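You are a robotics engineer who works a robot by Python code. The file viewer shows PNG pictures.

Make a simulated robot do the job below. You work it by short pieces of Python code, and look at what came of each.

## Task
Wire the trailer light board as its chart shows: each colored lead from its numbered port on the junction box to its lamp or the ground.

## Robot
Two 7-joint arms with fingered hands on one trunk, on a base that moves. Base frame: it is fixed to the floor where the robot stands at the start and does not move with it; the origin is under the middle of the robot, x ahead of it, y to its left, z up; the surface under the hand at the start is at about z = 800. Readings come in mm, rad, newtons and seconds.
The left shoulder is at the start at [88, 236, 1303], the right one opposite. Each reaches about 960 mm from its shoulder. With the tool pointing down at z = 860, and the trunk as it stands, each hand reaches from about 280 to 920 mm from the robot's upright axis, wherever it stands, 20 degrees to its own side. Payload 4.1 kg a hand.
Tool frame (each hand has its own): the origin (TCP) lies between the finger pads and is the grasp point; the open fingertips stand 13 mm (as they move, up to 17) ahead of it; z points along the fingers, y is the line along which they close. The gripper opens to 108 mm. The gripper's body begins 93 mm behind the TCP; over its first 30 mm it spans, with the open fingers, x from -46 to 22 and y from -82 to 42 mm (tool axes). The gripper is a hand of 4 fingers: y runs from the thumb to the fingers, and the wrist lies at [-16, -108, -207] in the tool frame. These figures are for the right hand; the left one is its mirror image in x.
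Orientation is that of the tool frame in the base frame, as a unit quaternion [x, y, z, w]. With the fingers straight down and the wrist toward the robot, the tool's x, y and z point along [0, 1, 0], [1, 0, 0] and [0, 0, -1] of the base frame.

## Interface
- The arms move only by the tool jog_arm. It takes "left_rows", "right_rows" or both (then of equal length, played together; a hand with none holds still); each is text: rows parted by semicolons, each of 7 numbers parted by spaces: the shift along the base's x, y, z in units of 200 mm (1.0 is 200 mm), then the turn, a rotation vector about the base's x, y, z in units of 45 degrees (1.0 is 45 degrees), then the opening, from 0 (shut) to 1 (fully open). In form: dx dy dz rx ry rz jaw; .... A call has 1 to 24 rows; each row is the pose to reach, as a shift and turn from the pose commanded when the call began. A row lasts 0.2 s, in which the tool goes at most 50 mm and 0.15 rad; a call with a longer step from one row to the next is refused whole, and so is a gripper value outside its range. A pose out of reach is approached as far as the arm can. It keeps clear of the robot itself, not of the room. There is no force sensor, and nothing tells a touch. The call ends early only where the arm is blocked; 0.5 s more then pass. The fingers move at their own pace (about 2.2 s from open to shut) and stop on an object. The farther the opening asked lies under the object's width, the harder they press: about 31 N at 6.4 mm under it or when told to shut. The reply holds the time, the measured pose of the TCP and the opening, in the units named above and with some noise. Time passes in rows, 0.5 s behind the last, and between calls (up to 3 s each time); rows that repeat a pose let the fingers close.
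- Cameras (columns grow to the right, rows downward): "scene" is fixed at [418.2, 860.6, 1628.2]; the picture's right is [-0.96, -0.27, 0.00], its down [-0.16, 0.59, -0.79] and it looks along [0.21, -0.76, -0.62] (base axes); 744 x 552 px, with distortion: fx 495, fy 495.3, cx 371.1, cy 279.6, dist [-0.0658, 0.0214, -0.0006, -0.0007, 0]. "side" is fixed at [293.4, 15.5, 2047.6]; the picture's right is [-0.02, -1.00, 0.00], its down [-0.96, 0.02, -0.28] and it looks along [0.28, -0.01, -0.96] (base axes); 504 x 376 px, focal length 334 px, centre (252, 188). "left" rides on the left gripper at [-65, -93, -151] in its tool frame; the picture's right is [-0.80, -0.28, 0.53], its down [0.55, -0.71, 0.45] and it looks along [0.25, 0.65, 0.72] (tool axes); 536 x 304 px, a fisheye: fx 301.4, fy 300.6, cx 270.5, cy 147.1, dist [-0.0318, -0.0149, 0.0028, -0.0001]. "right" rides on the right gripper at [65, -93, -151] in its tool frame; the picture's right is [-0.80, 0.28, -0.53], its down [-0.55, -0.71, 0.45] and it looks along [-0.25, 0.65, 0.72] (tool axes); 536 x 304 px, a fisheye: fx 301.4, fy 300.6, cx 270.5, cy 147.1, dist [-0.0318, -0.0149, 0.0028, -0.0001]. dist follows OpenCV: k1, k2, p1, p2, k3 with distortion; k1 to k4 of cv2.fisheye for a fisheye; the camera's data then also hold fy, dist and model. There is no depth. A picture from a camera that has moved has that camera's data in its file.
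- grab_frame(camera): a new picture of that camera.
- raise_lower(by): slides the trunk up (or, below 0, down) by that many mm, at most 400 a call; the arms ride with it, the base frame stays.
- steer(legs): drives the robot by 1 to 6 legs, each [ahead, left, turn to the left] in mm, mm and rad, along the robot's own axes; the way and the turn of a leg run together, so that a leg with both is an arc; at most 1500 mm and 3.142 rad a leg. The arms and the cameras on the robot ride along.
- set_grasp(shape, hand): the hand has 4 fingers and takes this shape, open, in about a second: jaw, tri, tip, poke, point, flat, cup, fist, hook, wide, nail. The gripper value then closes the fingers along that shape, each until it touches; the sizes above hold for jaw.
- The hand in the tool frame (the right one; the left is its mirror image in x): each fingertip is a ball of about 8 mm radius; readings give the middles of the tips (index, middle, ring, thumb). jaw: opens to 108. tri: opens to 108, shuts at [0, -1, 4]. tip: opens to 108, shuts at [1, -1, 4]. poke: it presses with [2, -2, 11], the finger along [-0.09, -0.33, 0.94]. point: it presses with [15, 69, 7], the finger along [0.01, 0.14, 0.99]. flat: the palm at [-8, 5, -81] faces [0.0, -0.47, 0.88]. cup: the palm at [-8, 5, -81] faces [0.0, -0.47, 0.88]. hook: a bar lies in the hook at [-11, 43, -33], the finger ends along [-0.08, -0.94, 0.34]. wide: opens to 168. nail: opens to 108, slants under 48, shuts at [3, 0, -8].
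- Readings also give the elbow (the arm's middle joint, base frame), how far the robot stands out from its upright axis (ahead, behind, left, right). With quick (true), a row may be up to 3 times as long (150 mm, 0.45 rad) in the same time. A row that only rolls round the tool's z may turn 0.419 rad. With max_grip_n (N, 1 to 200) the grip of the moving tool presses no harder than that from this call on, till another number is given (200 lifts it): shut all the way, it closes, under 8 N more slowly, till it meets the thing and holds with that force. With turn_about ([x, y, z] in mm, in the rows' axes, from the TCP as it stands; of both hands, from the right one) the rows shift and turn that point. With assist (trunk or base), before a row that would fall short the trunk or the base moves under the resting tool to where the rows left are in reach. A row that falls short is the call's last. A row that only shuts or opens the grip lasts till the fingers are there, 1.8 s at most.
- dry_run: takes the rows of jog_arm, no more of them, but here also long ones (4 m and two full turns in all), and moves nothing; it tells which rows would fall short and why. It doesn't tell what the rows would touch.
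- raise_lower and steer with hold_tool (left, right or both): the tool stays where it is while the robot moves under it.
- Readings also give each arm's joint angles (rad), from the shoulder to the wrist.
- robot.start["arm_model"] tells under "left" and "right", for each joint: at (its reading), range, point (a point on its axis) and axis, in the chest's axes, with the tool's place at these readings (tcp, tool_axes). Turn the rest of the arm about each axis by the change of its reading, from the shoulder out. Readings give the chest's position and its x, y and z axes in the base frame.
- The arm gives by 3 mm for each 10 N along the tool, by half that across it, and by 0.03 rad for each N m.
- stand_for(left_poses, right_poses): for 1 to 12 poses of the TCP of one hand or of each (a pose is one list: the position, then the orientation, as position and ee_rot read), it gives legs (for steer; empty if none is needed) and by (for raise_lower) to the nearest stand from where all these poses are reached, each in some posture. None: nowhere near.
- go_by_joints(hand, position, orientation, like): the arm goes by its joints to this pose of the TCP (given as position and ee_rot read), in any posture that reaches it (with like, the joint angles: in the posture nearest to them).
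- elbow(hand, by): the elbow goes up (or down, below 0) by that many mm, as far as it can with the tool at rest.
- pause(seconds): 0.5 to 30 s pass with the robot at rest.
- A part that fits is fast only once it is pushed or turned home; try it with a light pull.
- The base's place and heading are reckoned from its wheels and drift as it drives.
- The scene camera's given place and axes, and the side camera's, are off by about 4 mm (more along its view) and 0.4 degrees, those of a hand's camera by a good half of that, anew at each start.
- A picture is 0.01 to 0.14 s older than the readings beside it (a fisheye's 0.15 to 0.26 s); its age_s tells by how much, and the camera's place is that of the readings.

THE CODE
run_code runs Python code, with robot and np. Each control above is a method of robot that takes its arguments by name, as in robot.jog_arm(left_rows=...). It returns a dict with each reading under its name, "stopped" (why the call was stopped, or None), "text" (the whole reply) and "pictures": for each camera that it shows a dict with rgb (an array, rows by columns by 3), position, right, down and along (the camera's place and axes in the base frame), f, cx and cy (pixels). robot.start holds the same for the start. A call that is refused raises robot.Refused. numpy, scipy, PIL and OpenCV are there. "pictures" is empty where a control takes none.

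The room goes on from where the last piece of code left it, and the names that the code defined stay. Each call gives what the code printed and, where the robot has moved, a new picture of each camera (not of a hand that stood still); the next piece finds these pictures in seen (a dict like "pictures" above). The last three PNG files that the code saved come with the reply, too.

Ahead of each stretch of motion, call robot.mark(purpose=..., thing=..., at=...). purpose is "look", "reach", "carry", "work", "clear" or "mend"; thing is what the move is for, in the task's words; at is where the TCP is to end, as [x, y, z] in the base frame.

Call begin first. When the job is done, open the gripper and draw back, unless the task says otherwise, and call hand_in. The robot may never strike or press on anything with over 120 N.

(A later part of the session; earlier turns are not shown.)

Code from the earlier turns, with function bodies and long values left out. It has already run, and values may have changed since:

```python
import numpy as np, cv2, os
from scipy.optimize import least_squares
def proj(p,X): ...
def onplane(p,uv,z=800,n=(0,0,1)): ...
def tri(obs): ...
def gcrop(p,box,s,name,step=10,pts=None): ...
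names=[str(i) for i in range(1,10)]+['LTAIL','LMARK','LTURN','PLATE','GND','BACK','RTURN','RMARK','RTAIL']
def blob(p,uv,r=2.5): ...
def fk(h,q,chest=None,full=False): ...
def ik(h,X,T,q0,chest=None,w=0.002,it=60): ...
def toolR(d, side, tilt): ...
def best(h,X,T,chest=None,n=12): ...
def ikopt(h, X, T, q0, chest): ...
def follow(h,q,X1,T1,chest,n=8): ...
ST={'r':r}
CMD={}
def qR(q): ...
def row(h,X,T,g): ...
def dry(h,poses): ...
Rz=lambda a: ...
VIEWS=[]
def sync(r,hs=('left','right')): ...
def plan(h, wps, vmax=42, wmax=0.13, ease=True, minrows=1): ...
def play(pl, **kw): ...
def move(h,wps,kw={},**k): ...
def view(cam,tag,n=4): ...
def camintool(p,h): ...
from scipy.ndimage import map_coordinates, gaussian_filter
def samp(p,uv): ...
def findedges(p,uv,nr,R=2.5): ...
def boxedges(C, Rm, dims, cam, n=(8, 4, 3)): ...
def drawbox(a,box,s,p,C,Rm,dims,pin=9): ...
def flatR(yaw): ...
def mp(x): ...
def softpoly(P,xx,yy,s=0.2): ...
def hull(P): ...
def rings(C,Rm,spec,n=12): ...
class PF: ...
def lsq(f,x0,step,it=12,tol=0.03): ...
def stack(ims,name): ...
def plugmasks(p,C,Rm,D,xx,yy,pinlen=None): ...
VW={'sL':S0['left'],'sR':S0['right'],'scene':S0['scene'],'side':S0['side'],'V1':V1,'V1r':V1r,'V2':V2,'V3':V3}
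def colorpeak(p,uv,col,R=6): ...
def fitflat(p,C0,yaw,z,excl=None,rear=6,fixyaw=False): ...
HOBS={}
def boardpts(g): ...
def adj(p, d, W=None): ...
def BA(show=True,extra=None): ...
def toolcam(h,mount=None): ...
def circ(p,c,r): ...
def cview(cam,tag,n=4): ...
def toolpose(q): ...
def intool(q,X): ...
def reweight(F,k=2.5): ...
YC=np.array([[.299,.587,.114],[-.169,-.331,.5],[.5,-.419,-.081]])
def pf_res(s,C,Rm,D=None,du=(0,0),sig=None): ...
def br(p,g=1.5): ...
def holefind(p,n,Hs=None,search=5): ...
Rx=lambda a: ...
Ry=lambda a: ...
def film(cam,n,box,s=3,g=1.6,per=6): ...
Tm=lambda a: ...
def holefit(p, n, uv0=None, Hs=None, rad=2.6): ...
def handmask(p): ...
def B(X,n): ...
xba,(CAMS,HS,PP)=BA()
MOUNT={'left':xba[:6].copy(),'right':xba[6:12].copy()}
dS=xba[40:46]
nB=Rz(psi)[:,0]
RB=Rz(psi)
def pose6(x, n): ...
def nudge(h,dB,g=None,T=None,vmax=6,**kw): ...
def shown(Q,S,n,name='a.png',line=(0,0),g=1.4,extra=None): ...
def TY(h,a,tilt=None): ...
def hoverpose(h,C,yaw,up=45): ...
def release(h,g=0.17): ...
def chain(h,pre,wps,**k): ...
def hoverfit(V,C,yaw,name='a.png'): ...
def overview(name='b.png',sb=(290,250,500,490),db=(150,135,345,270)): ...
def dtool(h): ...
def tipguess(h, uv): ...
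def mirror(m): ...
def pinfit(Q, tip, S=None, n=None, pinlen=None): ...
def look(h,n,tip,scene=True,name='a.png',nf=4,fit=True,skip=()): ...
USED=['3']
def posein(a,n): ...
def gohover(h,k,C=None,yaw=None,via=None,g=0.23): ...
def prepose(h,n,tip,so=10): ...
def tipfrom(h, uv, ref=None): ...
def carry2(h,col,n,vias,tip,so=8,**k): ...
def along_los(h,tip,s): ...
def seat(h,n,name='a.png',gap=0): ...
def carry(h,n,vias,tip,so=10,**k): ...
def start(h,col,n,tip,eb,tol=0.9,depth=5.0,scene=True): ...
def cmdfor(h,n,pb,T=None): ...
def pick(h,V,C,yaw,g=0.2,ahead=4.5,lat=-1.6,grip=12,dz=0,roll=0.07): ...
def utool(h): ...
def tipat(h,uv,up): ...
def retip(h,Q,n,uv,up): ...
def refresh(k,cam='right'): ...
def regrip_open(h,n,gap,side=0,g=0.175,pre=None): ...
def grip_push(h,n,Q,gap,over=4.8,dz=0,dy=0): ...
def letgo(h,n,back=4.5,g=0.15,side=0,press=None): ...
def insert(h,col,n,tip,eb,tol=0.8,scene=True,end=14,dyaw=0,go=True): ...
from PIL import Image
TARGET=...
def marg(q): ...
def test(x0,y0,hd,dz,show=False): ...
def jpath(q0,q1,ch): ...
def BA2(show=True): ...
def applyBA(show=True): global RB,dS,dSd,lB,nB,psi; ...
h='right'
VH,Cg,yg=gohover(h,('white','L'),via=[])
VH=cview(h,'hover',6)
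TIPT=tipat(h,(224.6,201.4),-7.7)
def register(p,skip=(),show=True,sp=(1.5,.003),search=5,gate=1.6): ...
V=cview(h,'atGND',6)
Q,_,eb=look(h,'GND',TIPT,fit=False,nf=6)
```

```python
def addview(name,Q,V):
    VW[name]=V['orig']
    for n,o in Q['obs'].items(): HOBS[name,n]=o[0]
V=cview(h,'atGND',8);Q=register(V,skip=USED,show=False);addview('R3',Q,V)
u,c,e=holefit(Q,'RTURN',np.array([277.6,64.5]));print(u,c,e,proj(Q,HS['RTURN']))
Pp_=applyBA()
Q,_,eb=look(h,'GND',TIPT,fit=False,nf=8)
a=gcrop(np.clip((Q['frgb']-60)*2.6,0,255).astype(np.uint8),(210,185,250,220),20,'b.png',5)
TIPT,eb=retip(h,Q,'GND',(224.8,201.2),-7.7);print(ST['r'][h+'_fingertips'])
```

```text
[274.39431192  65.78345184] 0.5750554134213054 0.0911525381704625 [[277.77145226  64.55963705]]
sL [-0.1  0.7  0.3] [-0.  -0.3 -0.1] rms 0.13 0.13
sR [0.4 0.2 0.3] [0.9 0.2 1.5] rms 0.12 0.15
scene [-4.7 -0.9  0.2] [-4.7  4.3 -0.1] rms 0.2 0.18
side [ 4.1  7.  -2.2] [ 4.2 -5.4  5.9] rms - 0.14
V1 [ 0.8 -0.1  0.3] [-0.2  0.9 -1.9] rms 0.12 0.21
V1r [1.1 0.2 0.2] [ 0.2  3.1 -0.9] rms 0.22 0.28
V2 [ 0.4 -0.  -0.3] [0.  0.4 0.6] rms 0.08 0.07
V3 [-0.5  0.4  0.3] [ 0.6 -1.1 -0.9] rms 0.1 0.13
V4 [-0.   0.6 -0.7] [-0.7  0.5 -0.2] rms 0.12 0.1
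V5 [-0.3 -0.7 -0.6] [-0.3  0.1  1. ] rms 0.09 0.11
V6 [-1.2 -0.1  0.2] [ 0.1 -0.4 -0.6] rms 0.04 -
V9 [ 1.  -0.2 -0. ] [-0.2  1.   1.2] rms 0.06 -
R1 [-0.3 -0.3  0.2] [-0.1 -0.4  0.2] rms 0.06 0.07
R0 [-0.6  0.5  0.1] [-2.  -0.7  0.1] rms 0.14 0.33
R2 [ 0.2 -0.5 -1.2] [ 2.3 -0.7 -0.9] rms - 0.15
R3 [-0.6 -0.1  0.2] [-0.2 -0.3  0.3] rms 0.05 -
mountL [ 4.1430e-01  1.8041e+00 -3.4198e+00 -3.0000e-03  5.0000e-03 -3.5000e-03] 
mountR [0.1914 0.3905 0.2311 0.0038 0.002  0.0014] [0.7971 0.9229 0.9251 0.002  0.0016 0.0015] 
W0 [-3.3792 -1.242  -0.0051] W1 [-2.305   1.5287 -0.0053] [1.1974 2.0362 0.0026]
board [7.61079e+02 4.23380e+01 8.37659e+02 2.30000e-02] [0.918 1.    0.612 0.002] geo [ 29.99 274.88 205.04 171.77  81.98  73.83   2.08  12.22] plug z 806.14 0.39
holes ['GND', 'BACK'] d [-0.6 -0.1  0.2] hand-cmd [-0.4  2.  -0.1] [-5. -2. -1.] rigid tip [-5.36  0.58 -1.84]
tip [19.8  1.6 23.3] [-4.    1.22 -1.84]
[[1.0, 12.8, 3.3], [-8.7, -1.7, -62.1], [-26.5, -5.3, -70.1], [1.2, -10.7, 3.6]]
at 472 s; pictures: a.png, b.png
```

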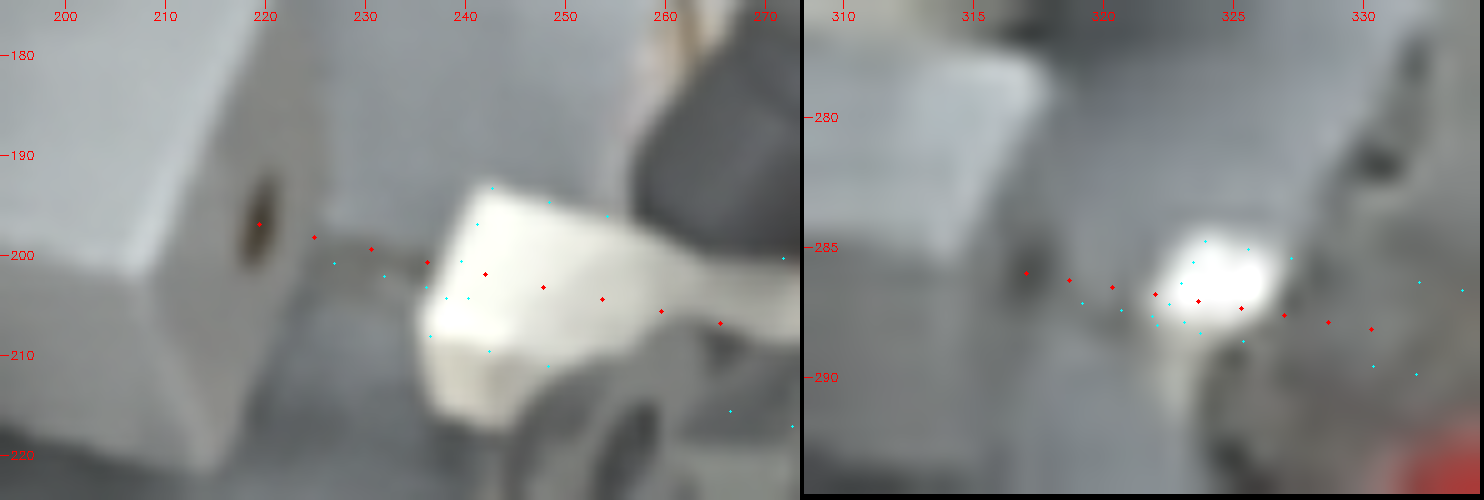

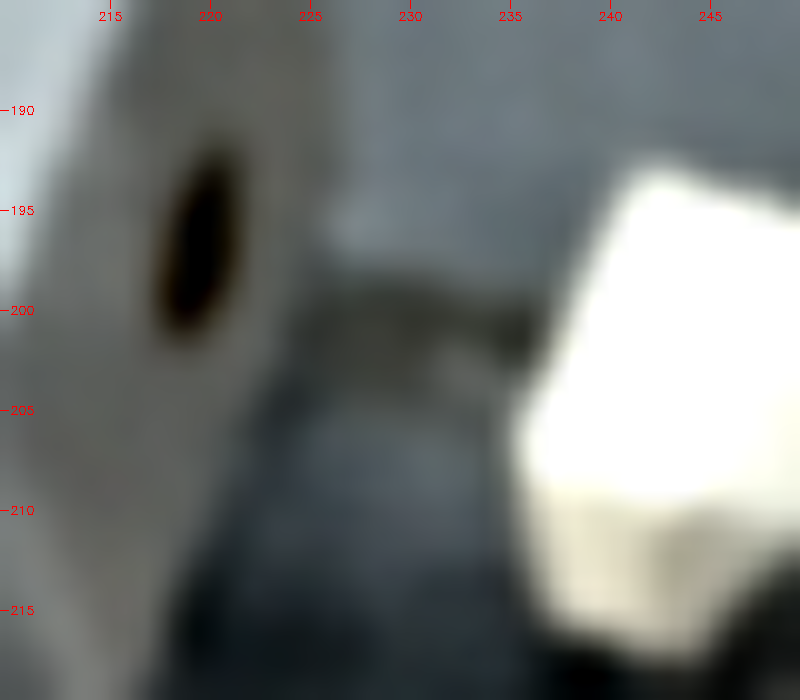

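```python
Q,eb=insert(h,'white','GND',TIPT,eb,end=13.8)
```

```text
right t 472.8 at [742.9, 44.3, 919.5] err [0.2 1.5 0.8] [-0.004 -0.     0.001] w 7.7 elbow [318.4, 12.9, 994.7] q [0.208, 0.232, -0.058, 1.592, -0.618, -1.674, 2.251] chest z 1353.8
holes ['BACK', 'RMARK', 'RTAIL'] d [0.4 0.4 0.1] hand-cmd [-0.2  2.3 -0.1] [ -0. -10.   5.] rigid tip [-1.26  0.68 -0.3 ]
right t 474.7 at [751.6, 42.9, 915.3] err [-6.1 -1.  -0.7] [-0.005 -0.    -0.003] w 8.1 elbow [325.4, 20.1, 998.7] q [0.23, 0.236, -0.051, 1.546, -0.611, -1.655, 2.258] chest z 1354.1
[[1.3, 11.6, 4.0], [-8.7, -1.3, -64.4], [-27.2, -4.1, -70.6], [1.5, -9.5, 2.5]]
holes ['BACK', 'RTAIL'] hand-cmd [-6.3  1.1 -0.1] tips [[-18.9, -9.0, 1.9], [-18.8, 12.1, 3.2]]
at 475 s; pictures: scene, right, side, b.png, a.png
```

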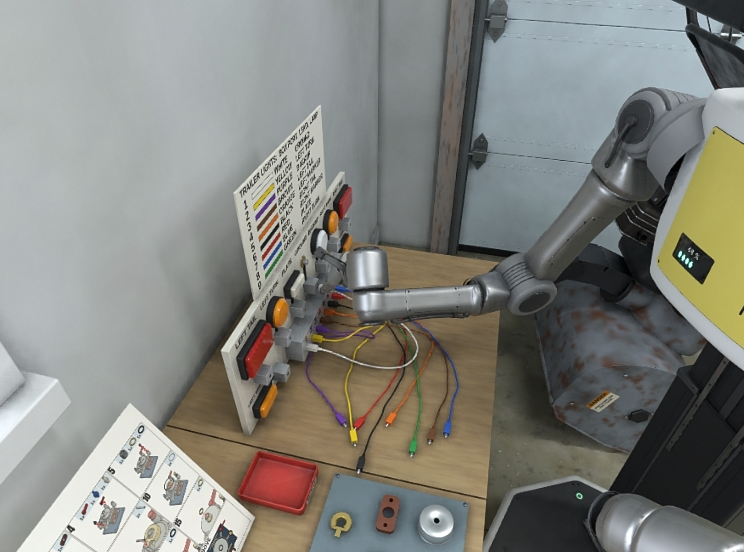

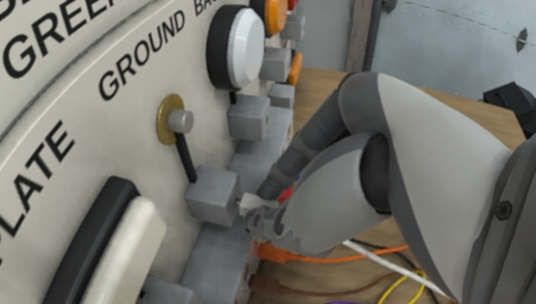

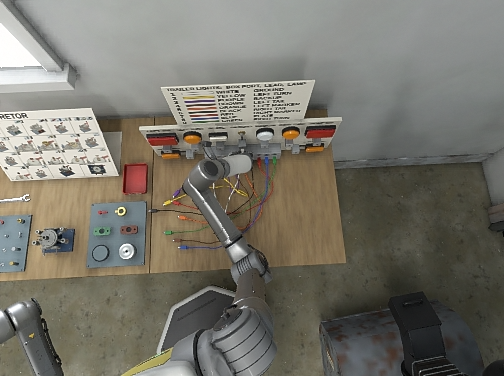

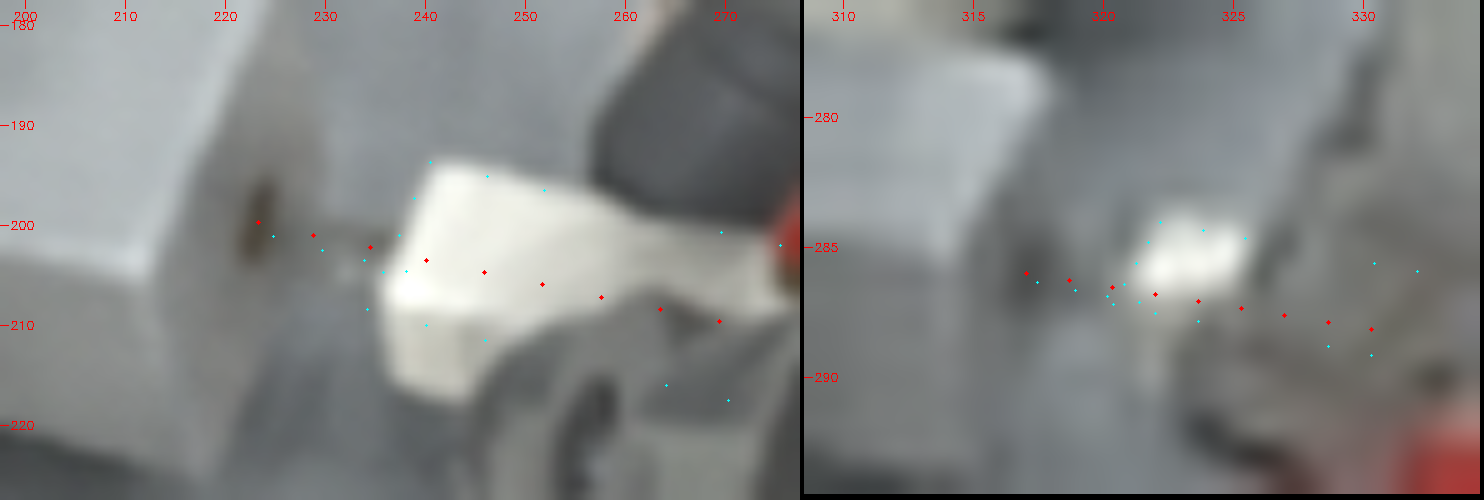

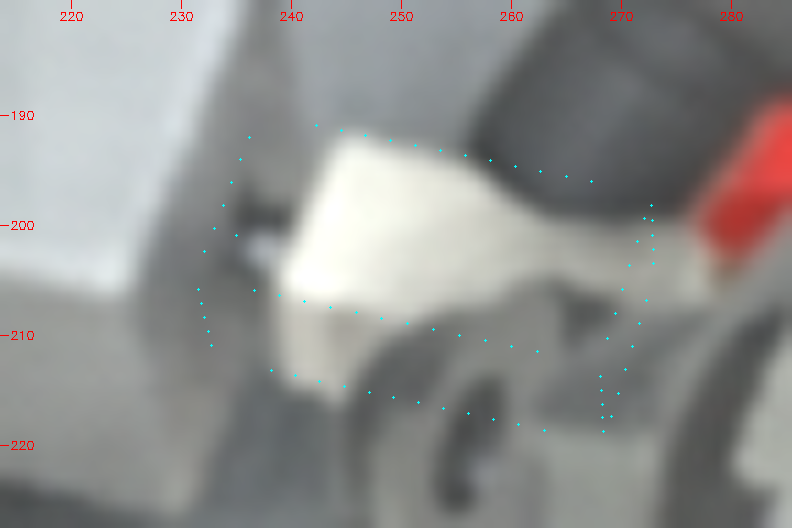

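```python
nudge(h,[0.3,-1.3,-1.8]);print(ST['r'][h+'_fingertips']);Q=seat(h,'GND')
```

```text
right t 475.4 at [752.4, 42.6, 916.6] err [-5.7 -0.   2.4] [-0.005 -0.    -0.003] w 8.1 elbow [325.4, 20.1, 998.7] q [0.23, 0.237, -0.049, 1.543, -0.609, -1.651, 2.26] chest z 1354.1
[[1.3, 11.6, 4.0], [-8.7, -1.3, -64.4], [-27.2, -4.1, -70.6], [1.5, -9.5, 2.5]]
holes ['BACK'] hand-cmd [-6.1  2.1  0.8] tips [[-18.4, -9.3, 1.1], [-18.3, 11.8, 2.3]]
at 475 s; pictures: scene, side, a.png
```

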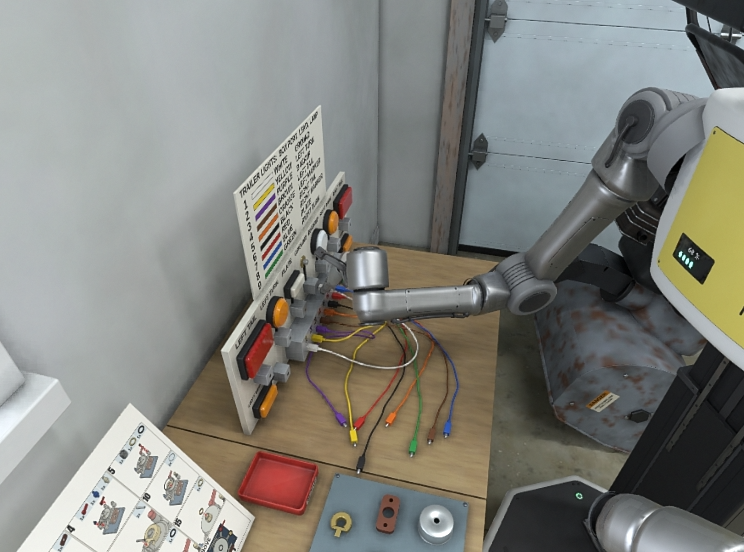

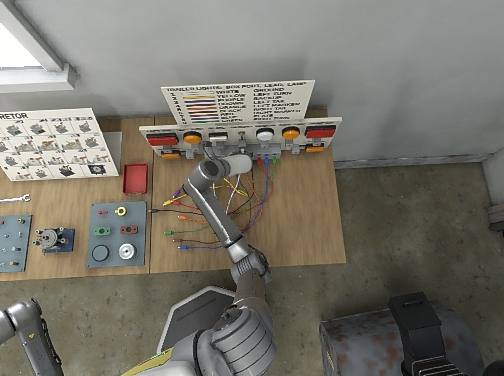

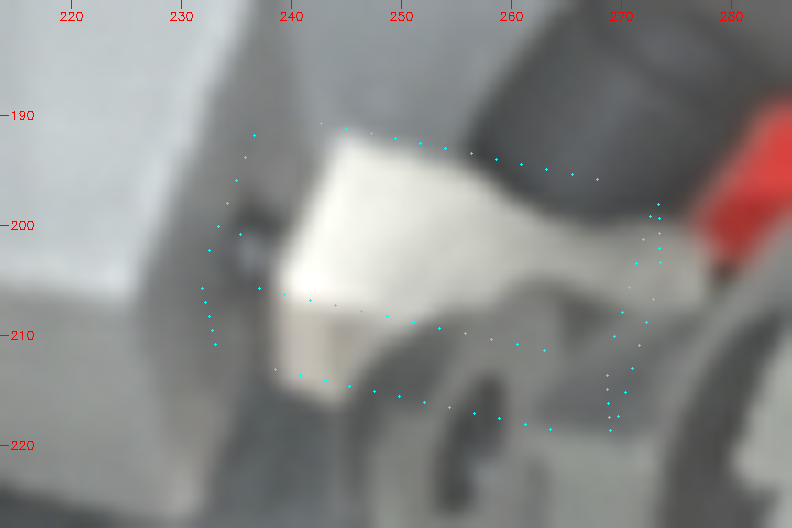

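```python
for p in VIEWS:
    if p['cam']=='left' and (p['tag'].startswith('seat') or p['tag']=='grasp'):
        r=p['state'];f=np.array(r['left_fingertips']);e=np.array(r['left_position'])-p['cmd']['left'][0]
        print(p['tag'],r['clock'],'gap',round(f[0,1]-f[3,1],1),f[0].tolist(),f[3].tolist(),'err',e.round(1),'z',round(r['left_position'][2]-837.9,1))
V=cview(h,'x',10);S=adj(view('scene','x',10),dS)
a=gcrop(np.clip((V['frgb']-40)*2.0,0,255).astype(np.uint8),(220,180,290,225),14,None,5)
b=gcrop(br(S,1.5),(312,277,334,294),36,None,5);drawbox(b,(312,277),36,S,HS['GND']-16.3*nB,RB,(24,12,9),0)
stack([a,b],'a.png')
```

```text
grasp 114.5 gap 22.3 [-1.6, 9.7, 4.6] [-0.3, -12.6, 2.8] err [-0.9 -1.3  2. ] z -23.7
grasp 166.7 gap 23.4 [-0.8, 10.7, 4.4] [0.1, -12.7, 3.0] err [-1.2 -0.5  0.3] z -25.4
seat7 218.4 gap 21.8 [-1.8, 10.0, 3.6] [0.1, -11.8, 2.8] err [-3.5 -0.1  1.5] z 2.2
grasp 234.5 gap 20.0 [-4.6, 8.7, 4.1] [0.3, -11.3, 3.6] err [ 0.1 -1.6  1.8] z -25.1
seat6 263.0 gap 35.8 [-0.1, 17.5, 4.2] [-0.2, -18.3, 2.6] err [0.6 0.6 1.6] z 1.5
seat6 268.7 gap 22.1 [-1.4, 11.5, 5.3] [-1.3, -10.6, 2.4] err [-3.8  0.1  1.2] z 1.4
seat6 272.5 gap 20.6 [-1.3, 10.0, 5.1] [-1.3, -10.6, 2.2] err [-5.  -1.9  3.2] z 4.0
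grasp 288.3 gap 23.4 [-1.0, 12.2, 3.6] [-1.0, -11.2, 3.1] err [-0.4  0.8  3.4] z -24.3
seat5 302.4 gap 23.5 [-0.5, 12.3, 3.9] [-1.0, -11.2, 3.1] err [-2.3  1.4  2.9] z 5.6
seat5 305.9 gap 23.5 [-0.5, 12.3, 3.9] [-1.0, -11.2, 3.1] err [-3.5  1.3  3.3] z 5.8
grasp 324.0 gap 24.0 [-0.8, 11.3, 4.1] [0.2, -12.7, 3.6] err [-1.  -1.   2.4] z -24.8
seat9 334.6 gap 17.0 [-1.7, 7.2, 3.5] [-1.4, -9.8, 2.3] err [-0.1 -0.4  1.9] z 4.9
seat9 338.2 gap 38.9 [0.7, 18.6, 3.3] [1.0, -20.3, 3.1] err [ 0.8 -0.9  1.3] z 1.2
seat9 342.5 gap 22.2 [-1.0, 11.3, 3.4] [-1.3, -10.9, 2.2] err [-4.2 -1.   0.9] z 1.3
grasp 358.3 gap 23.0 [-2.0, 10.9, 3.5] [-0.1, -12.1, 3.6] err [-0.7  1.7  2. ] z -25.5
seat4 372.8 gap 22.2 [-2.5, 11.1, 5.2] [-1.0, -11.1, 3.6] err [-3.9  1.   2. ] z 4.8
grasp 388.4 gap 22.3 [-1.2, 10.7, 4.2] [0.5, -11.6, 2.8] err [-0.1 -0.4  3.4] z -24.6
seat8 402.8 gap 22.1 [-1.4, 10.9, 4.6] [-1.7, -11.2, 3.2] err [-6.  -0.1  3.1] z 7.9
seat8 407.0 gap 22.1 [-1.4, 10.9, 4.6] [-1.7, -11.2, 3.2] err [-2.3 -0.6  2.5] z 5.7
seat8 410.9 gap 22.1 [-1.4, 10.9, 4.6] [-1.7, -11.2, 3.2] err [-3.5 -0.7  4.1] z 6.8
grasp 425.1 gap 23.2 [-2.1, 12.4, 3.7] [-1.5, -10.8, 4.0] err [-0.5 -0.4  1.5] z -25.4
seat1 439.2 gap 22.3 [-1.0, 12.3, 3.6] [-0.9, -10.0, 2.7] err [-2.5  1.4  1.5] z 4.7
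seat1 442.9 gap 22.3 [-1.0, 12.3, 3.6] [-0.9, -10.0, 2.7] err [-3.   1.5  2.1] z 5.0
at 475 s; pictures: a.png
```

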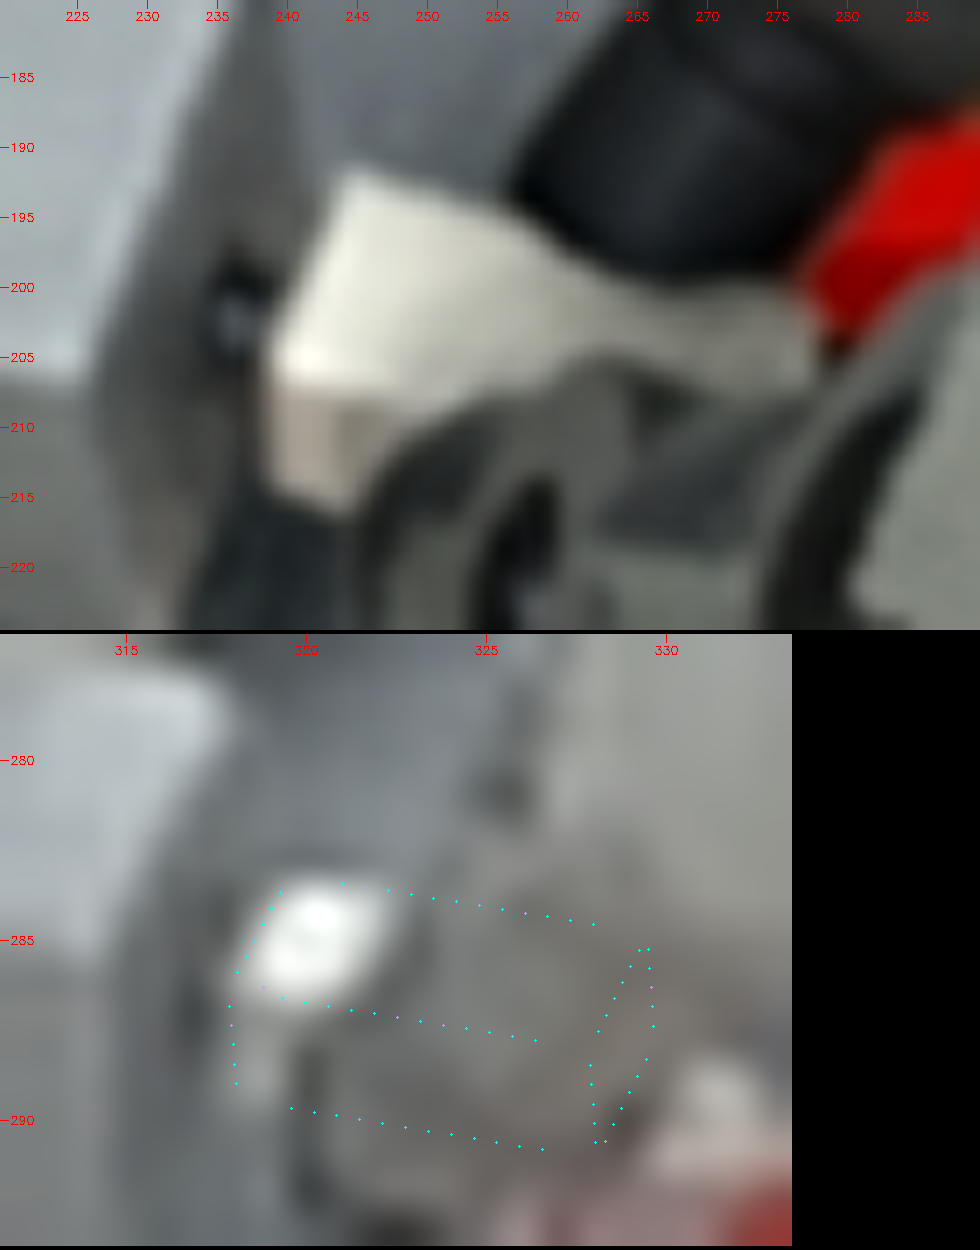

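```python
nudge(h,[0.6,-2.0,0.4]);print(ST['r'][h+'_fingertips']);Q=seat(h,'GND')
```

```text
right t 476.1 at [755.4, 41.7, 915.9] err [-3.3  1.1  1.3] [-0.003 -0.     0.004] w 7.4 elbow [326.2, 15.2, 1000.0] q [0.23, 0.241, -0.045, 1.543, -0.606, -1.648, 2.257] chest z 1354.1
[[1.6, 10.9, 4.3], [-8.7, -1.3, -64.4], [-27.2, -4.1, -70.6], [0.8, -10.4, 2.8]]
holes ['BACK', 'RTAIL'] hand-cmd [-5.3  3.2  2. ] tips [[-16.6, -9.5, 2.6], [-17.3, 11.9, 3.2]]
at 476 s; pictures: scene, side, a.png
```

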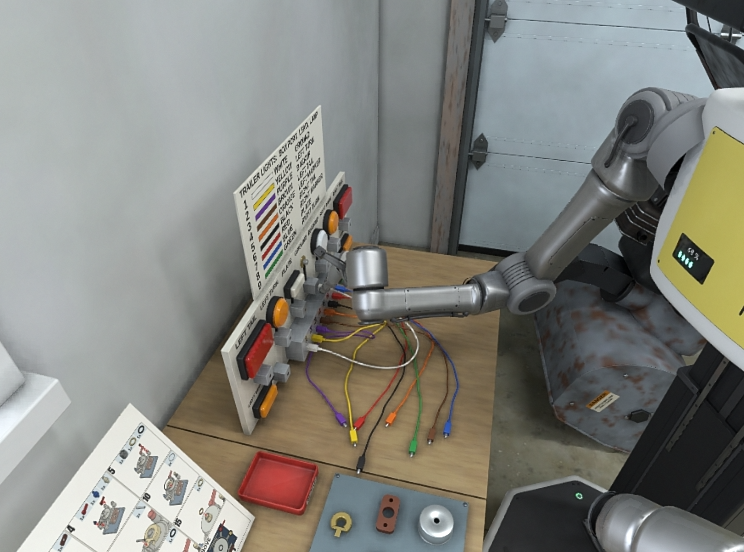

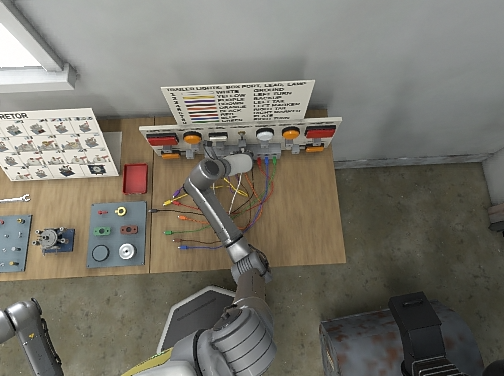

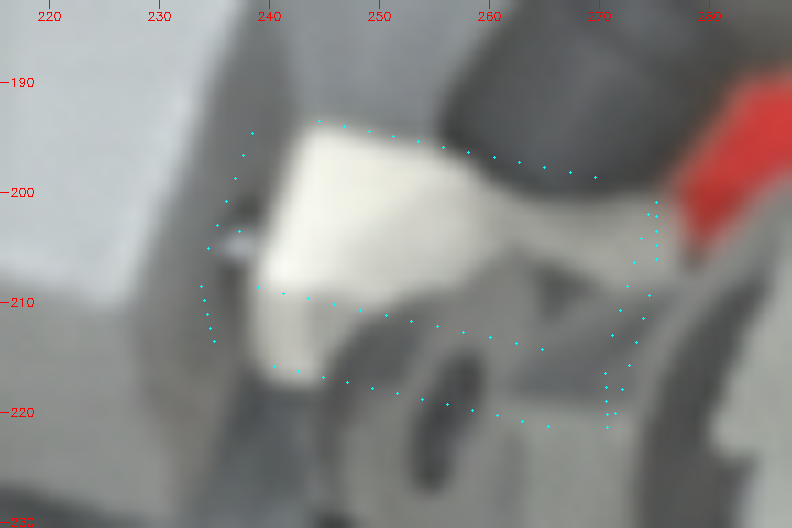

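```python
nudge(h,[2.2,-0.3,-0.6]);print(ST['r'][h+'_fingertips']);Q=seat(h,'GND')
```

```text
right t 476.9 at [757.3, 39.4, 915.9] err [-3.6 -1.   1.9] [-0.006 -0.001  0.001] w 7.3 elbow [329.2, 16.8, 998.3] q [0.234, 0.241, -0.045, 1.536, -0.606, -1.644, 2.26] chest z 1354.1
[[1.6, 12.7, 3.6], [-8.7, -1.3, -64.4], [-27.2, -4.1, -70.6], [0.8, -10.4, 2.8]]
holes ['BACK'] hand-cmd [-5.8  2.5  1.2] tips [[-15.4, -12.3, 1.7], [-15.6, 10.8, 1.8]]
at 477 s; pictures: scene, side, a.png
```

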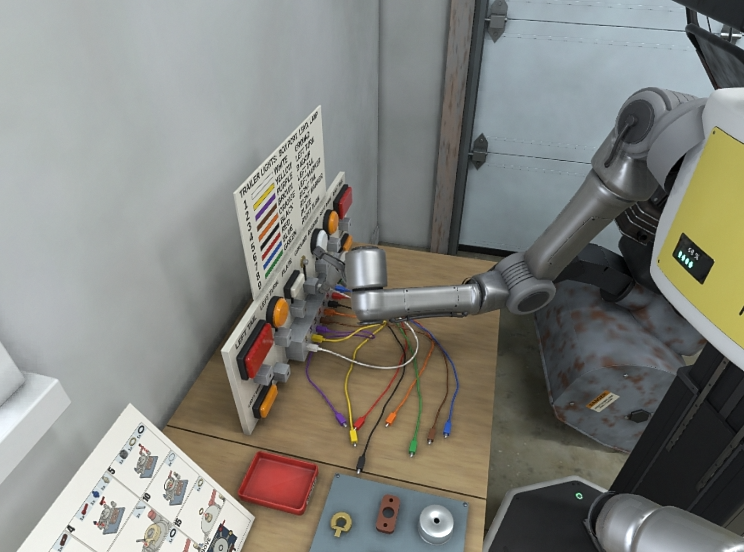

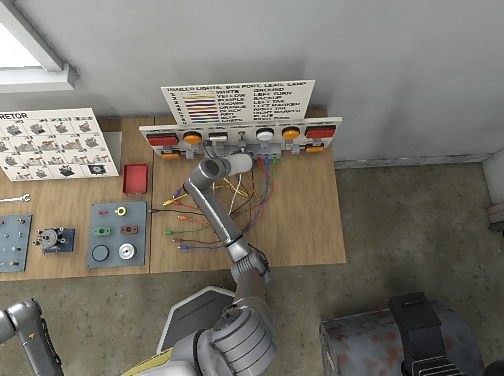

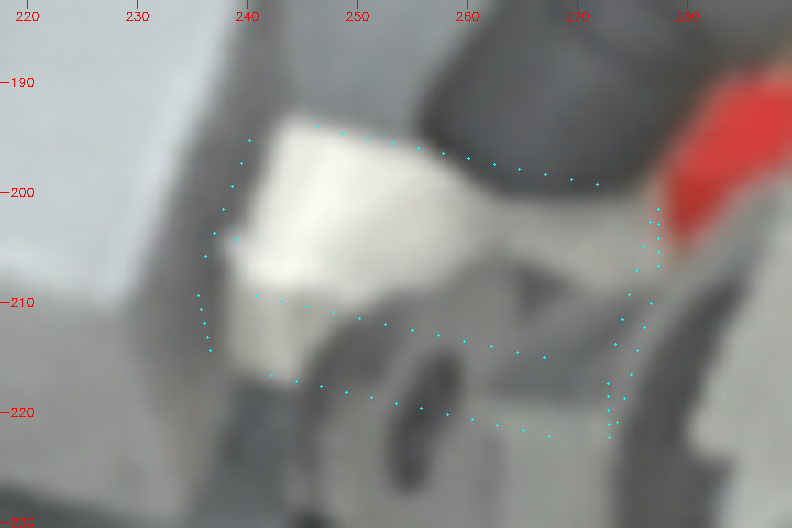

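```python
nudge(h,[2.6,0.2,-0.2]);print(ST['r'][h+'_fingertips']);Q=seat(h,'GND')
```

```text
right t 477.6 at [758.3, 41.5, 917.4] err [-5.2  0.9  3.6] [-0.005 -0.    -0.001] w 7.3 elbow [329.0, 15.4, 999.5] q [0.239, 0.241, -0.044, 1.529, -0.606, -1.644, 2.258] chest z 1353.5
[[1.6, 12.7, 3.6], [-8.7, -1.3, -64.4], [-27.2, -4.1, -70.6], [0.8, -10.4, 2.8]]
holes ['BACK'] hand-cmd [-7.1  2.6  2. ] tips [[-14.0, -12.0, 2.4], [-14.3, 11.1, 2.4]]
at 478 s; pictures: scene, side, a.png
```

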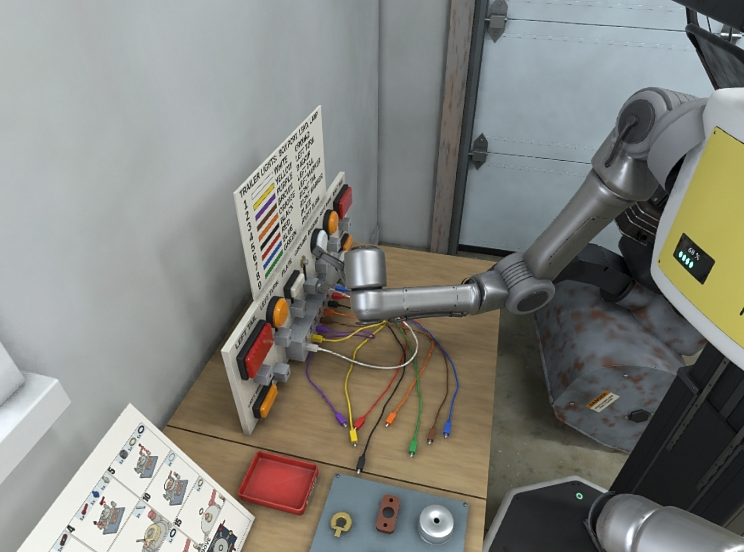

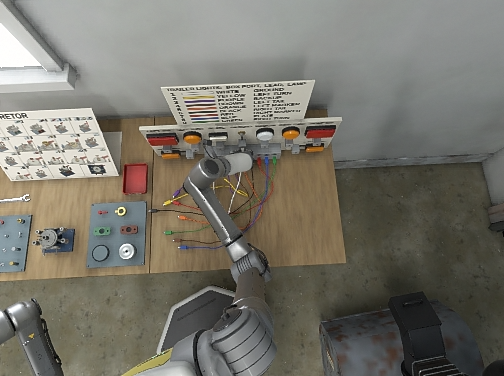

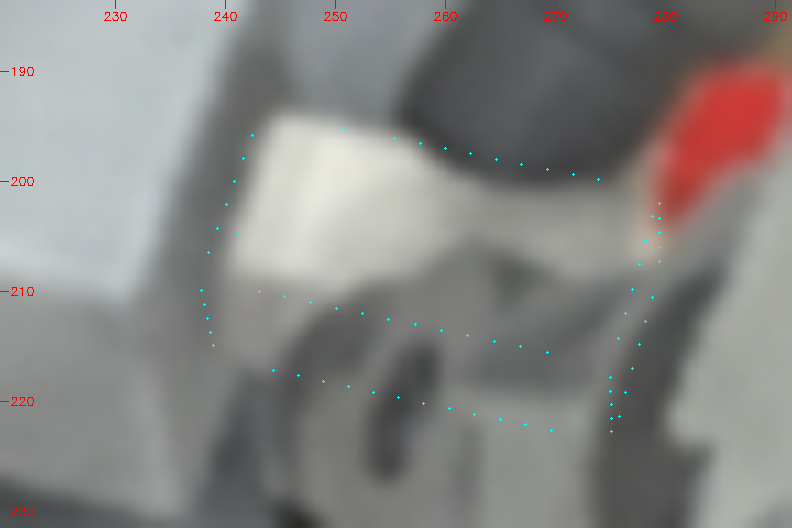

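```python
Q3=register(adj(VW['R3'],MOUNT['right']),skip=USED,show=False)
def edgeoff(p,A,Bp,w=3.5,n=15,sign=0):
    # signed pixel offset of the strongest brightness edge from the projected 3D segment A-B
    g=gaussian_filter(p['frgb']@YC[0],0.5);U=proj(p,np.linspace(A,Bp,n));t=U[-1]-U[0];t/=np.linalg.norm(t);nn=np.array([-t[1],t[0]]);s=np.arange(-w,w+.01,.1)
    pr=np.mean([map_coordinates(g,[u[1]+s*nn[1],u[0]+s*nn[0]],order=3,mode='nearest') for u in U],0);d=np.gradient(pr,s);d=np.abs(d) if not sign else d*sign
    k=np.argmax(d);m=(np.abs(s-s[k])<1.2)*np.maximum(d-0.5*d[k],0);return (m@s)/m.sum(),nn,d[k]
P=lambda n,x,y,z:HS[n]+RB@np.array([x,y,z],float)
c=onplane(Q3,(207.8,202.2),HS['GND']@nB,nB);print(B(c,'GND'));c=onplane(Q3,(222,169.5),HS['GND']@nB,nB);print(B(c,'GND'))
Qn=register(cview(h,'x',10),skip=USED+['GND'],show=True)
for nm,q in (('R3',Q3),('now',Qn)):
    print(nm,'top front',edgeoff(q,P('GND',0,-10,13),P('GND',0,10,13)),'top near',edgeoff(q,P('GND',4,13,13),P('GND',24,13,13)))
print('plug front',edgeoff(Qn,P('GND',0,-4,4.5),P('GND',0,4,4.5)))
a=gcrop(np.clip((Qn['frgb']-40)*2.2,0,255).astype(np.uint8),(215,170,290,235),14,None,5);drawbox(a,(215,170),14,Qn,P('GND',-12,0,0),RB,(24,12,9),0);drawbox(a,(215,170),14,Qn,P('GND',15,0,0),RB,(30,26,26),0);Image.fromarray(a).save('a.png')
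```

```text
[ 0.   14.33 14.77]
[  0.   -11.76  15.31]
rej RTURN [ 2.1 -1. ] 0.45 0.065
rej RMARK [ 2.  -0.5] 0.75 0.061
reg [0.7 0.2 0. ] [-0.2  0.7  0.1] {'BACK': ([0.0, 0.0], np.float64(0.43), np.float64(0.014))} [0.68 0.69 1.5 ]
R3 top front (np.float64(0.7587421907133917), array([-0.91449319, -0.4046013 ]), np.float64(15.206124357803219)) top near (np.float64(-0.9299551915682276), array([ 0.24344746, -0.96991409]), np.float64(11.183087149662356))
now top front (np.float64(0.7943674821616603), array([-0.9337635 , -0.35789067]), np.float64(17.6099368723913)) top near (np.float64(-0.7179396354103891), array([ 0.2353714, -0.9719055]), np.float64(11.54681489032373))
plug front (np.float64(-1.4685848185780914), array([-0.93697387, -0.34939944]), np.float64(24.0704717056268))
at 478 s; pictures: a.png
```

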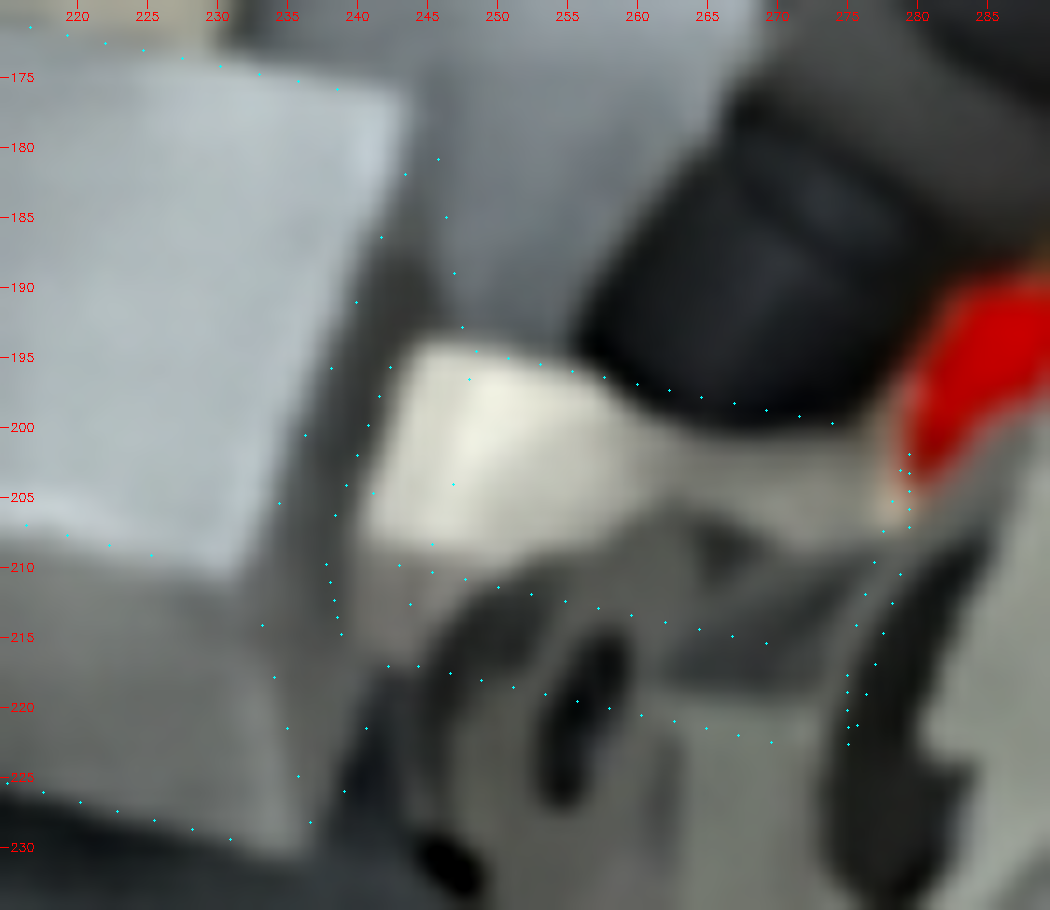

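```python
W1=(Rz(-0.0053),np.array([-2.305,1.5287,0]))
order=['3','2','7','6','5','9','4','8','1']
for p in VIEWS:
    if p['cam']=='left' and p['tag'].startswith('seat'):
        n=p['tag'][4:];q=register(adj(p,MOUNT['left'],W1),skip=order[:order.index(n)+1],show=False)
        o=edgeoff(q,P(n,0,-4,4.5),P(n,0,4,4.5),w=5);print(p['tag'],p['state']['clock'],list(q['obs']),round(o[0],2),o[1].round(2),round(o[2],1))
```

```text
seat7 218.4 ['BACK', '9', '8', 'GND', '6', '5', '4', 'PLATE'] 0.49 [ 0.94 -0.35] 7.6
seat6 263.0 ['BACK', 'GND', '8', '5', '4', 'PLATE', '1', 'LMARK'] -0.23 [ 0.93 -0.37] 7.7
seat6 268.7 ['BACK', 'GND', '8', '5', '4', 'PLATE', '1'] -1.03 [ 0.94 -0.35] 14.7
seat6 272.5 ['BACK', 'GND', '8', '5', '4', 'PLATE', '1'] -0.06 [ 0.94 -0.35] 15.0
seat5 302.4 ['BACK', 'GND', 'PLATE', '4', '1', 'LMARK'] 2.86 [ 0.94 -0.35] 2.6
seat5 305.9 ['BACK', 'GND', 'PLATE', '4', '1'] 3.26 [ 0.94 -0.34] 3.8
seat9 334.6 ['RTURN', 'BACK', 'GND', '4', '1', 'LMARK'] 0.19 [ 0.94 -0.35] 3.9
seat9 338.2 ['RTURN', 'BACK', '8', 'GND', '4', '1'] -0.47 [ 0.93 -0.38] 7.2
seat9 342.5 ['RTURN', 'BACK', '8', 'GND', '4', 'LMARK'] 1.08 [ 0.93 -0.36] 5.2
seat4 372.8 ['GND', 'PLATE', '1', 'LMARK'] 0.05 [ 0.95 -0.3 ] 10.4
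seat8 402.8 ['RTURN', 'BACK', 'GND'] -4.54 [ 0.95 -0.31] 11.4
seat8 407.0 ['RTURN', 'BACK', 'GND'] -0.89 [ 0.95 -0.31] 10.0
seat8 410.9 ['RTURN', 'BACK', 'GND'] -0.54 [ 0.95 -0.31] 11.2
seat1 439.2 ['PLATE', 'LTURN', 'LMARK'] -1.88 [ 0.95 -0.32] 10.4
seat1 442.9 ['PLATE', 'LTURN', 'LMARK'] -0.25 [ 0.95 -0.31] 8.8
at 478 s; pictures: none, as the robot has not moved
```

```python
_seat=seat
def seat(h,n,name='a.png',gap=0):
    Q=_seat(h,n,name,gap)
    o=edgeoff(Q,P(n,0,-4,4.5),P(n,0,4,4.5),w=6);s=''
    if not n.isdigit():
        b=edgeoff(Q,P(n,0,-10,13),P(n,0,10,13),w=2.5);s=f'block edge {b[0]:.2f} (0.77 expected)'
    print(f'front edge {o[0]:.2f} px (home about -0.3), contrast {o[2]:.0f}',s);return Q
nudge(h,[1.6,1.2,-0.4]);print(ST['r'][h+'_fingertips']);Q=seat(h,'GND')
```

```text
right t 478.3 at [758.6, 41.3, 916.2] err [-6.5 -0.6  2.8] [-0.005  0.002 -0.001] w 7.3 elbow [328.5, 16.7, 1000.3] q [0.243, 0.241, -0.044, 1.522, -0.606, -1.641, 2.262] chest z 1353.5
[[1.6, 12.7, 3.6], [-8.7, -1.3, -64.4], [-27.2, -4.1, -70.6], [0.8, -10.4, 2.8]]
holes ['BACK', 'RTURN'] hand-cmd [-7.   0.8  1.1] tips [[-12.4, -12.6, 1.1], [-12.6, 10.6, 1.1]]
front edge -1.51 px (home about -0.3), contrast 24 block edge 0.80 (0.77 expected)
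at 478 s; pictures: scene, side, a.png
```

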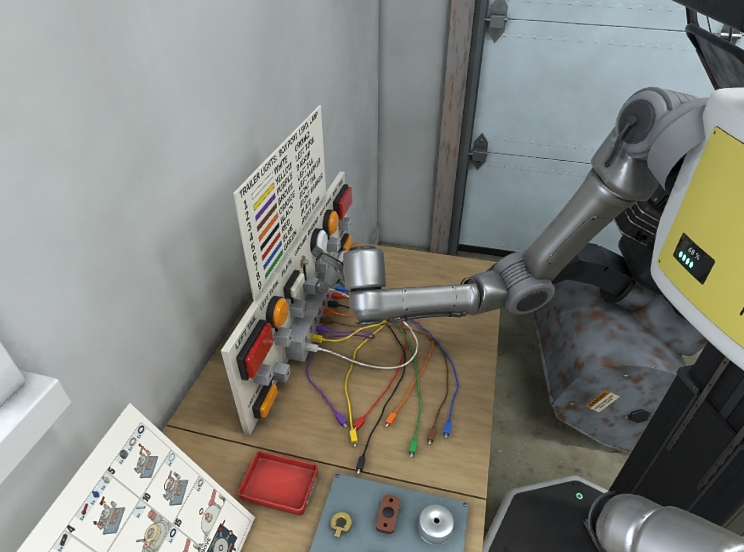

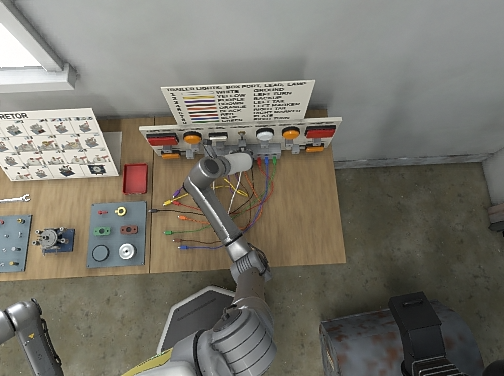

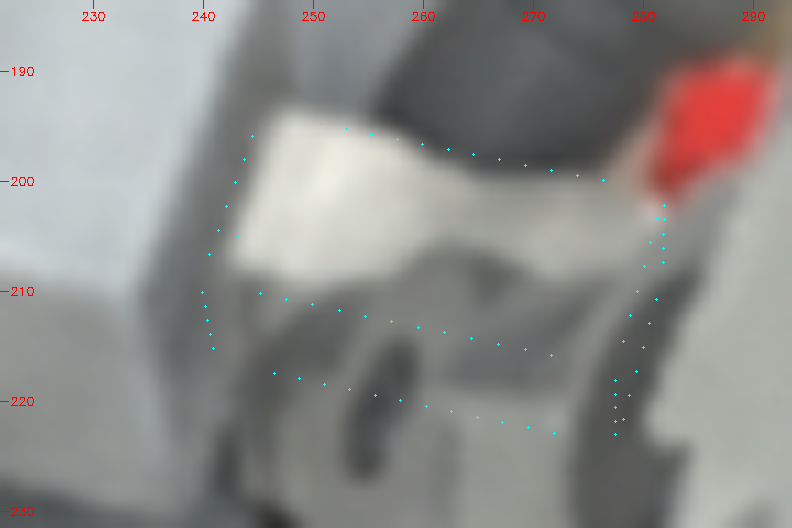

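```python
nudge(h,[-0.8,1.8,1.8]);print(ST['r'][h+'_fingertips']);Q=seat(h,'GND')
```

```text
right t 479.0 at [760.5, 42.3, 916.5] err [-3.7 -1.4  1.3] [-0.005  0.002 -0.003] w 7.4 elbow [329.9, 18.6, 1001.8] q [0.244, 0.239, -0.044, 1.524, -0.607, -1.646, 2.258] chest z 1353.5
[[1.6, 12.7, 3.6], [-8.7, -1.3, -64.4], [-27.2, -4.1, -70.6], [0.8, -10.4, 2.8]]
holes [] hand-cmd [-6.6  0.5  0.1] tips [[-12.7, -11.1, 1.9], [-12.9, 12.0, 1.9]]
front edge -2.32 px (home about -0.3), contrast 22 block edge -0.49 (0.77 expected)
at 479 s; pictures: scene, side, a.png
```

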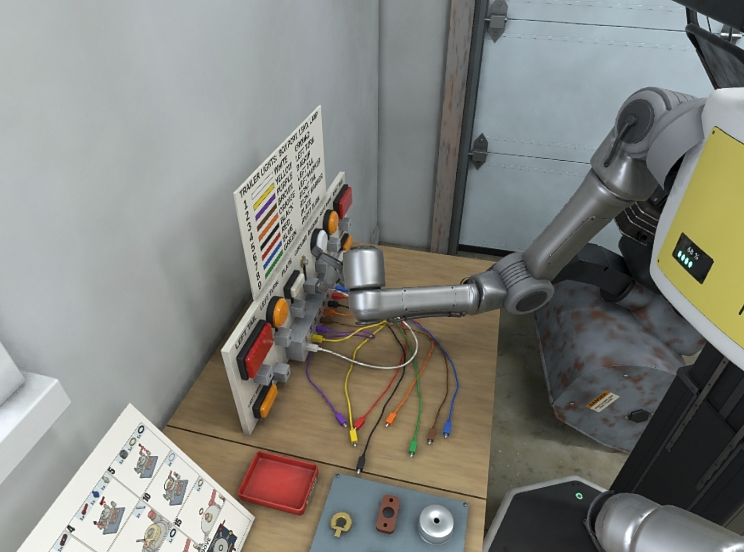

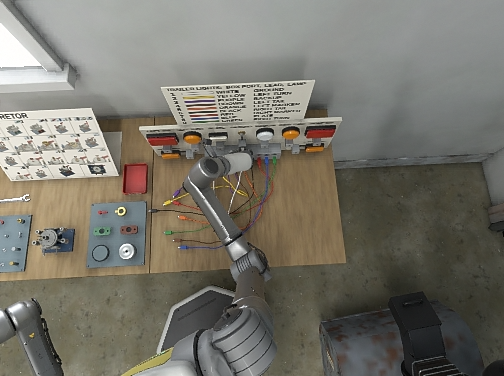

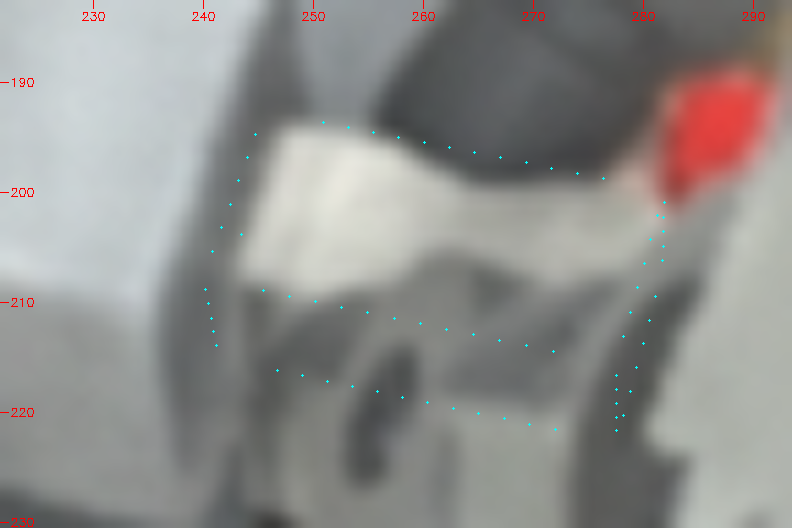

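```python
register_h=register
def register(p,skip=(),show=True,sp=(1.5,.003),search=5,gate=1.6):
    q=register_h(p,skip,show,sp,search,gate);obs=q['obs'];d=q['d']
    if p['cam']!='right': return q
    hm=handmask(p);lines=[]
    for n in TARGET.values():
        v=q['position']-HS[n];uv=proj(q,P(n,10,0,13))[0];vb=RB.T@v
        if np.linalg.norm(v)>330 or vb[1]<40 or vb[2]<60 or not(25<uv[0]<510 and 20<uv[1]<285) or hm[int(uv[1]),int(uv[0])]: continue
        for A,Bp in ((P(n,.5,-9,13),P(n,.5,9,13)),(P(n,4,13.55,13),P(n,24,13.55,13))):
            o,nn,c=edgeoff(q,A,Bp,w=2.6 if obs else 3.5,sign=1)
            if c>4 and abs(o)<(1.5 if obs else 2.8): M=(A+Bp)/2;lines.append((M,nn,proj(q,M)[0]@nn+o,n))
    if lines:
        ns=list(obs)
        def f(d):
            q=adj(p,d);return np.r_[d/np.repeat(sp,3),((proj(q,[HS[n] for n in ns])-[obs[n][0] for n in ns])/.25).ravel() if ns else [],[(proj(q,M)[0]@nn-t)/.3 for M,nn,t,_ in lines]]
        o=least_squares(f,d,x_scale=[1,1,1,.003,.003,.003]);q=dict(adj(p,o.x));q['obs']=obs;q['d']=o.x;q['cov']=np.linalg.inv(o.jac.T@o.jac);q['lines']=[l[3] for l in lines]
        if show: print('lines',q['lines'],(o.fun[-len(lines):]*.3).round(2),o.x[:3].round(1),np.sqrt(np.diag(q['cov']))[:3].round(2))
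    return q
register(adj(VW['R3'],MOUNT['right']),skip=USED)
Q=seat(h,'GND',name='b.png')
robot.mark(purpose="clear",thing="white lead's plug in the ground socket",at=[float(v) for v in CMD[h][0]+RB@[-34,14,46]])
Q=letgo(h,'GND',back=7,g=0.19,side=0)
print(edgeoff(Q,P('GND',0,-4,4.5),P('GND',0,4,4.5),w=5),edgeoff(Q,P('GND',0,-10,13),P('GND',0,10,13)))
sc,sd=overview('a.png')
```

```text
rej RTURN [1.6 3.2] -0.65 0.165
rej RMARK [1.7 5.6] 0.88 0.057
rej RTAIL [ 2.6 -3.8] 0.41 0.033
reg [-0.6 -0.1  0.2] [-0.3 -0.2  0.5] {'GND': ([-0.0, -0.0], np.float64(0.57), np.float64(0.024)), 'BACK': ([0.0, 0.0], np.float64(0.57), np.float64(0.018))} [0.6  0.62 0.84]
lines ['GND', 'GND', 'BACK', 'BACK', 'RTURN'] [-0.13  0.16  0.31  0.5   0.27] [-0.2 -0.1 -0.9] [0.57 0.58 0.66]
holes [] hand-cmd [-6.   0.4  1.4] tips [[-12.0, -11.2, 3.2], [-12.4, 11.9, 3.2]]
front edge -0.87 px (home about -0.3), contrast 21 block edge 1.02 (0.77 expected)
right t 481.1 at [729.0, 57.8, 959.7] err [-0.9  0.9 -1.8] [-0.002 -0.003  0.002] w 26.7 elbow [320.0, 25.7, 994.0] q [0.227, 0.216, -0.065, 1.703, -0.644, -1.784, 2.18] chest z 1352.7
['BACK']
(np.float64(-0.3695681563700061), array([-0.92521478, -0.37944381]), np.float64(24.554807688635893)) (np.float64(0.7552449210470604), array([-0.92203218, -0.38711323]), np.float64(15.97639387211052))
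at 481 s; pictures: scene, right, side, b.png, c.png, a.png
```

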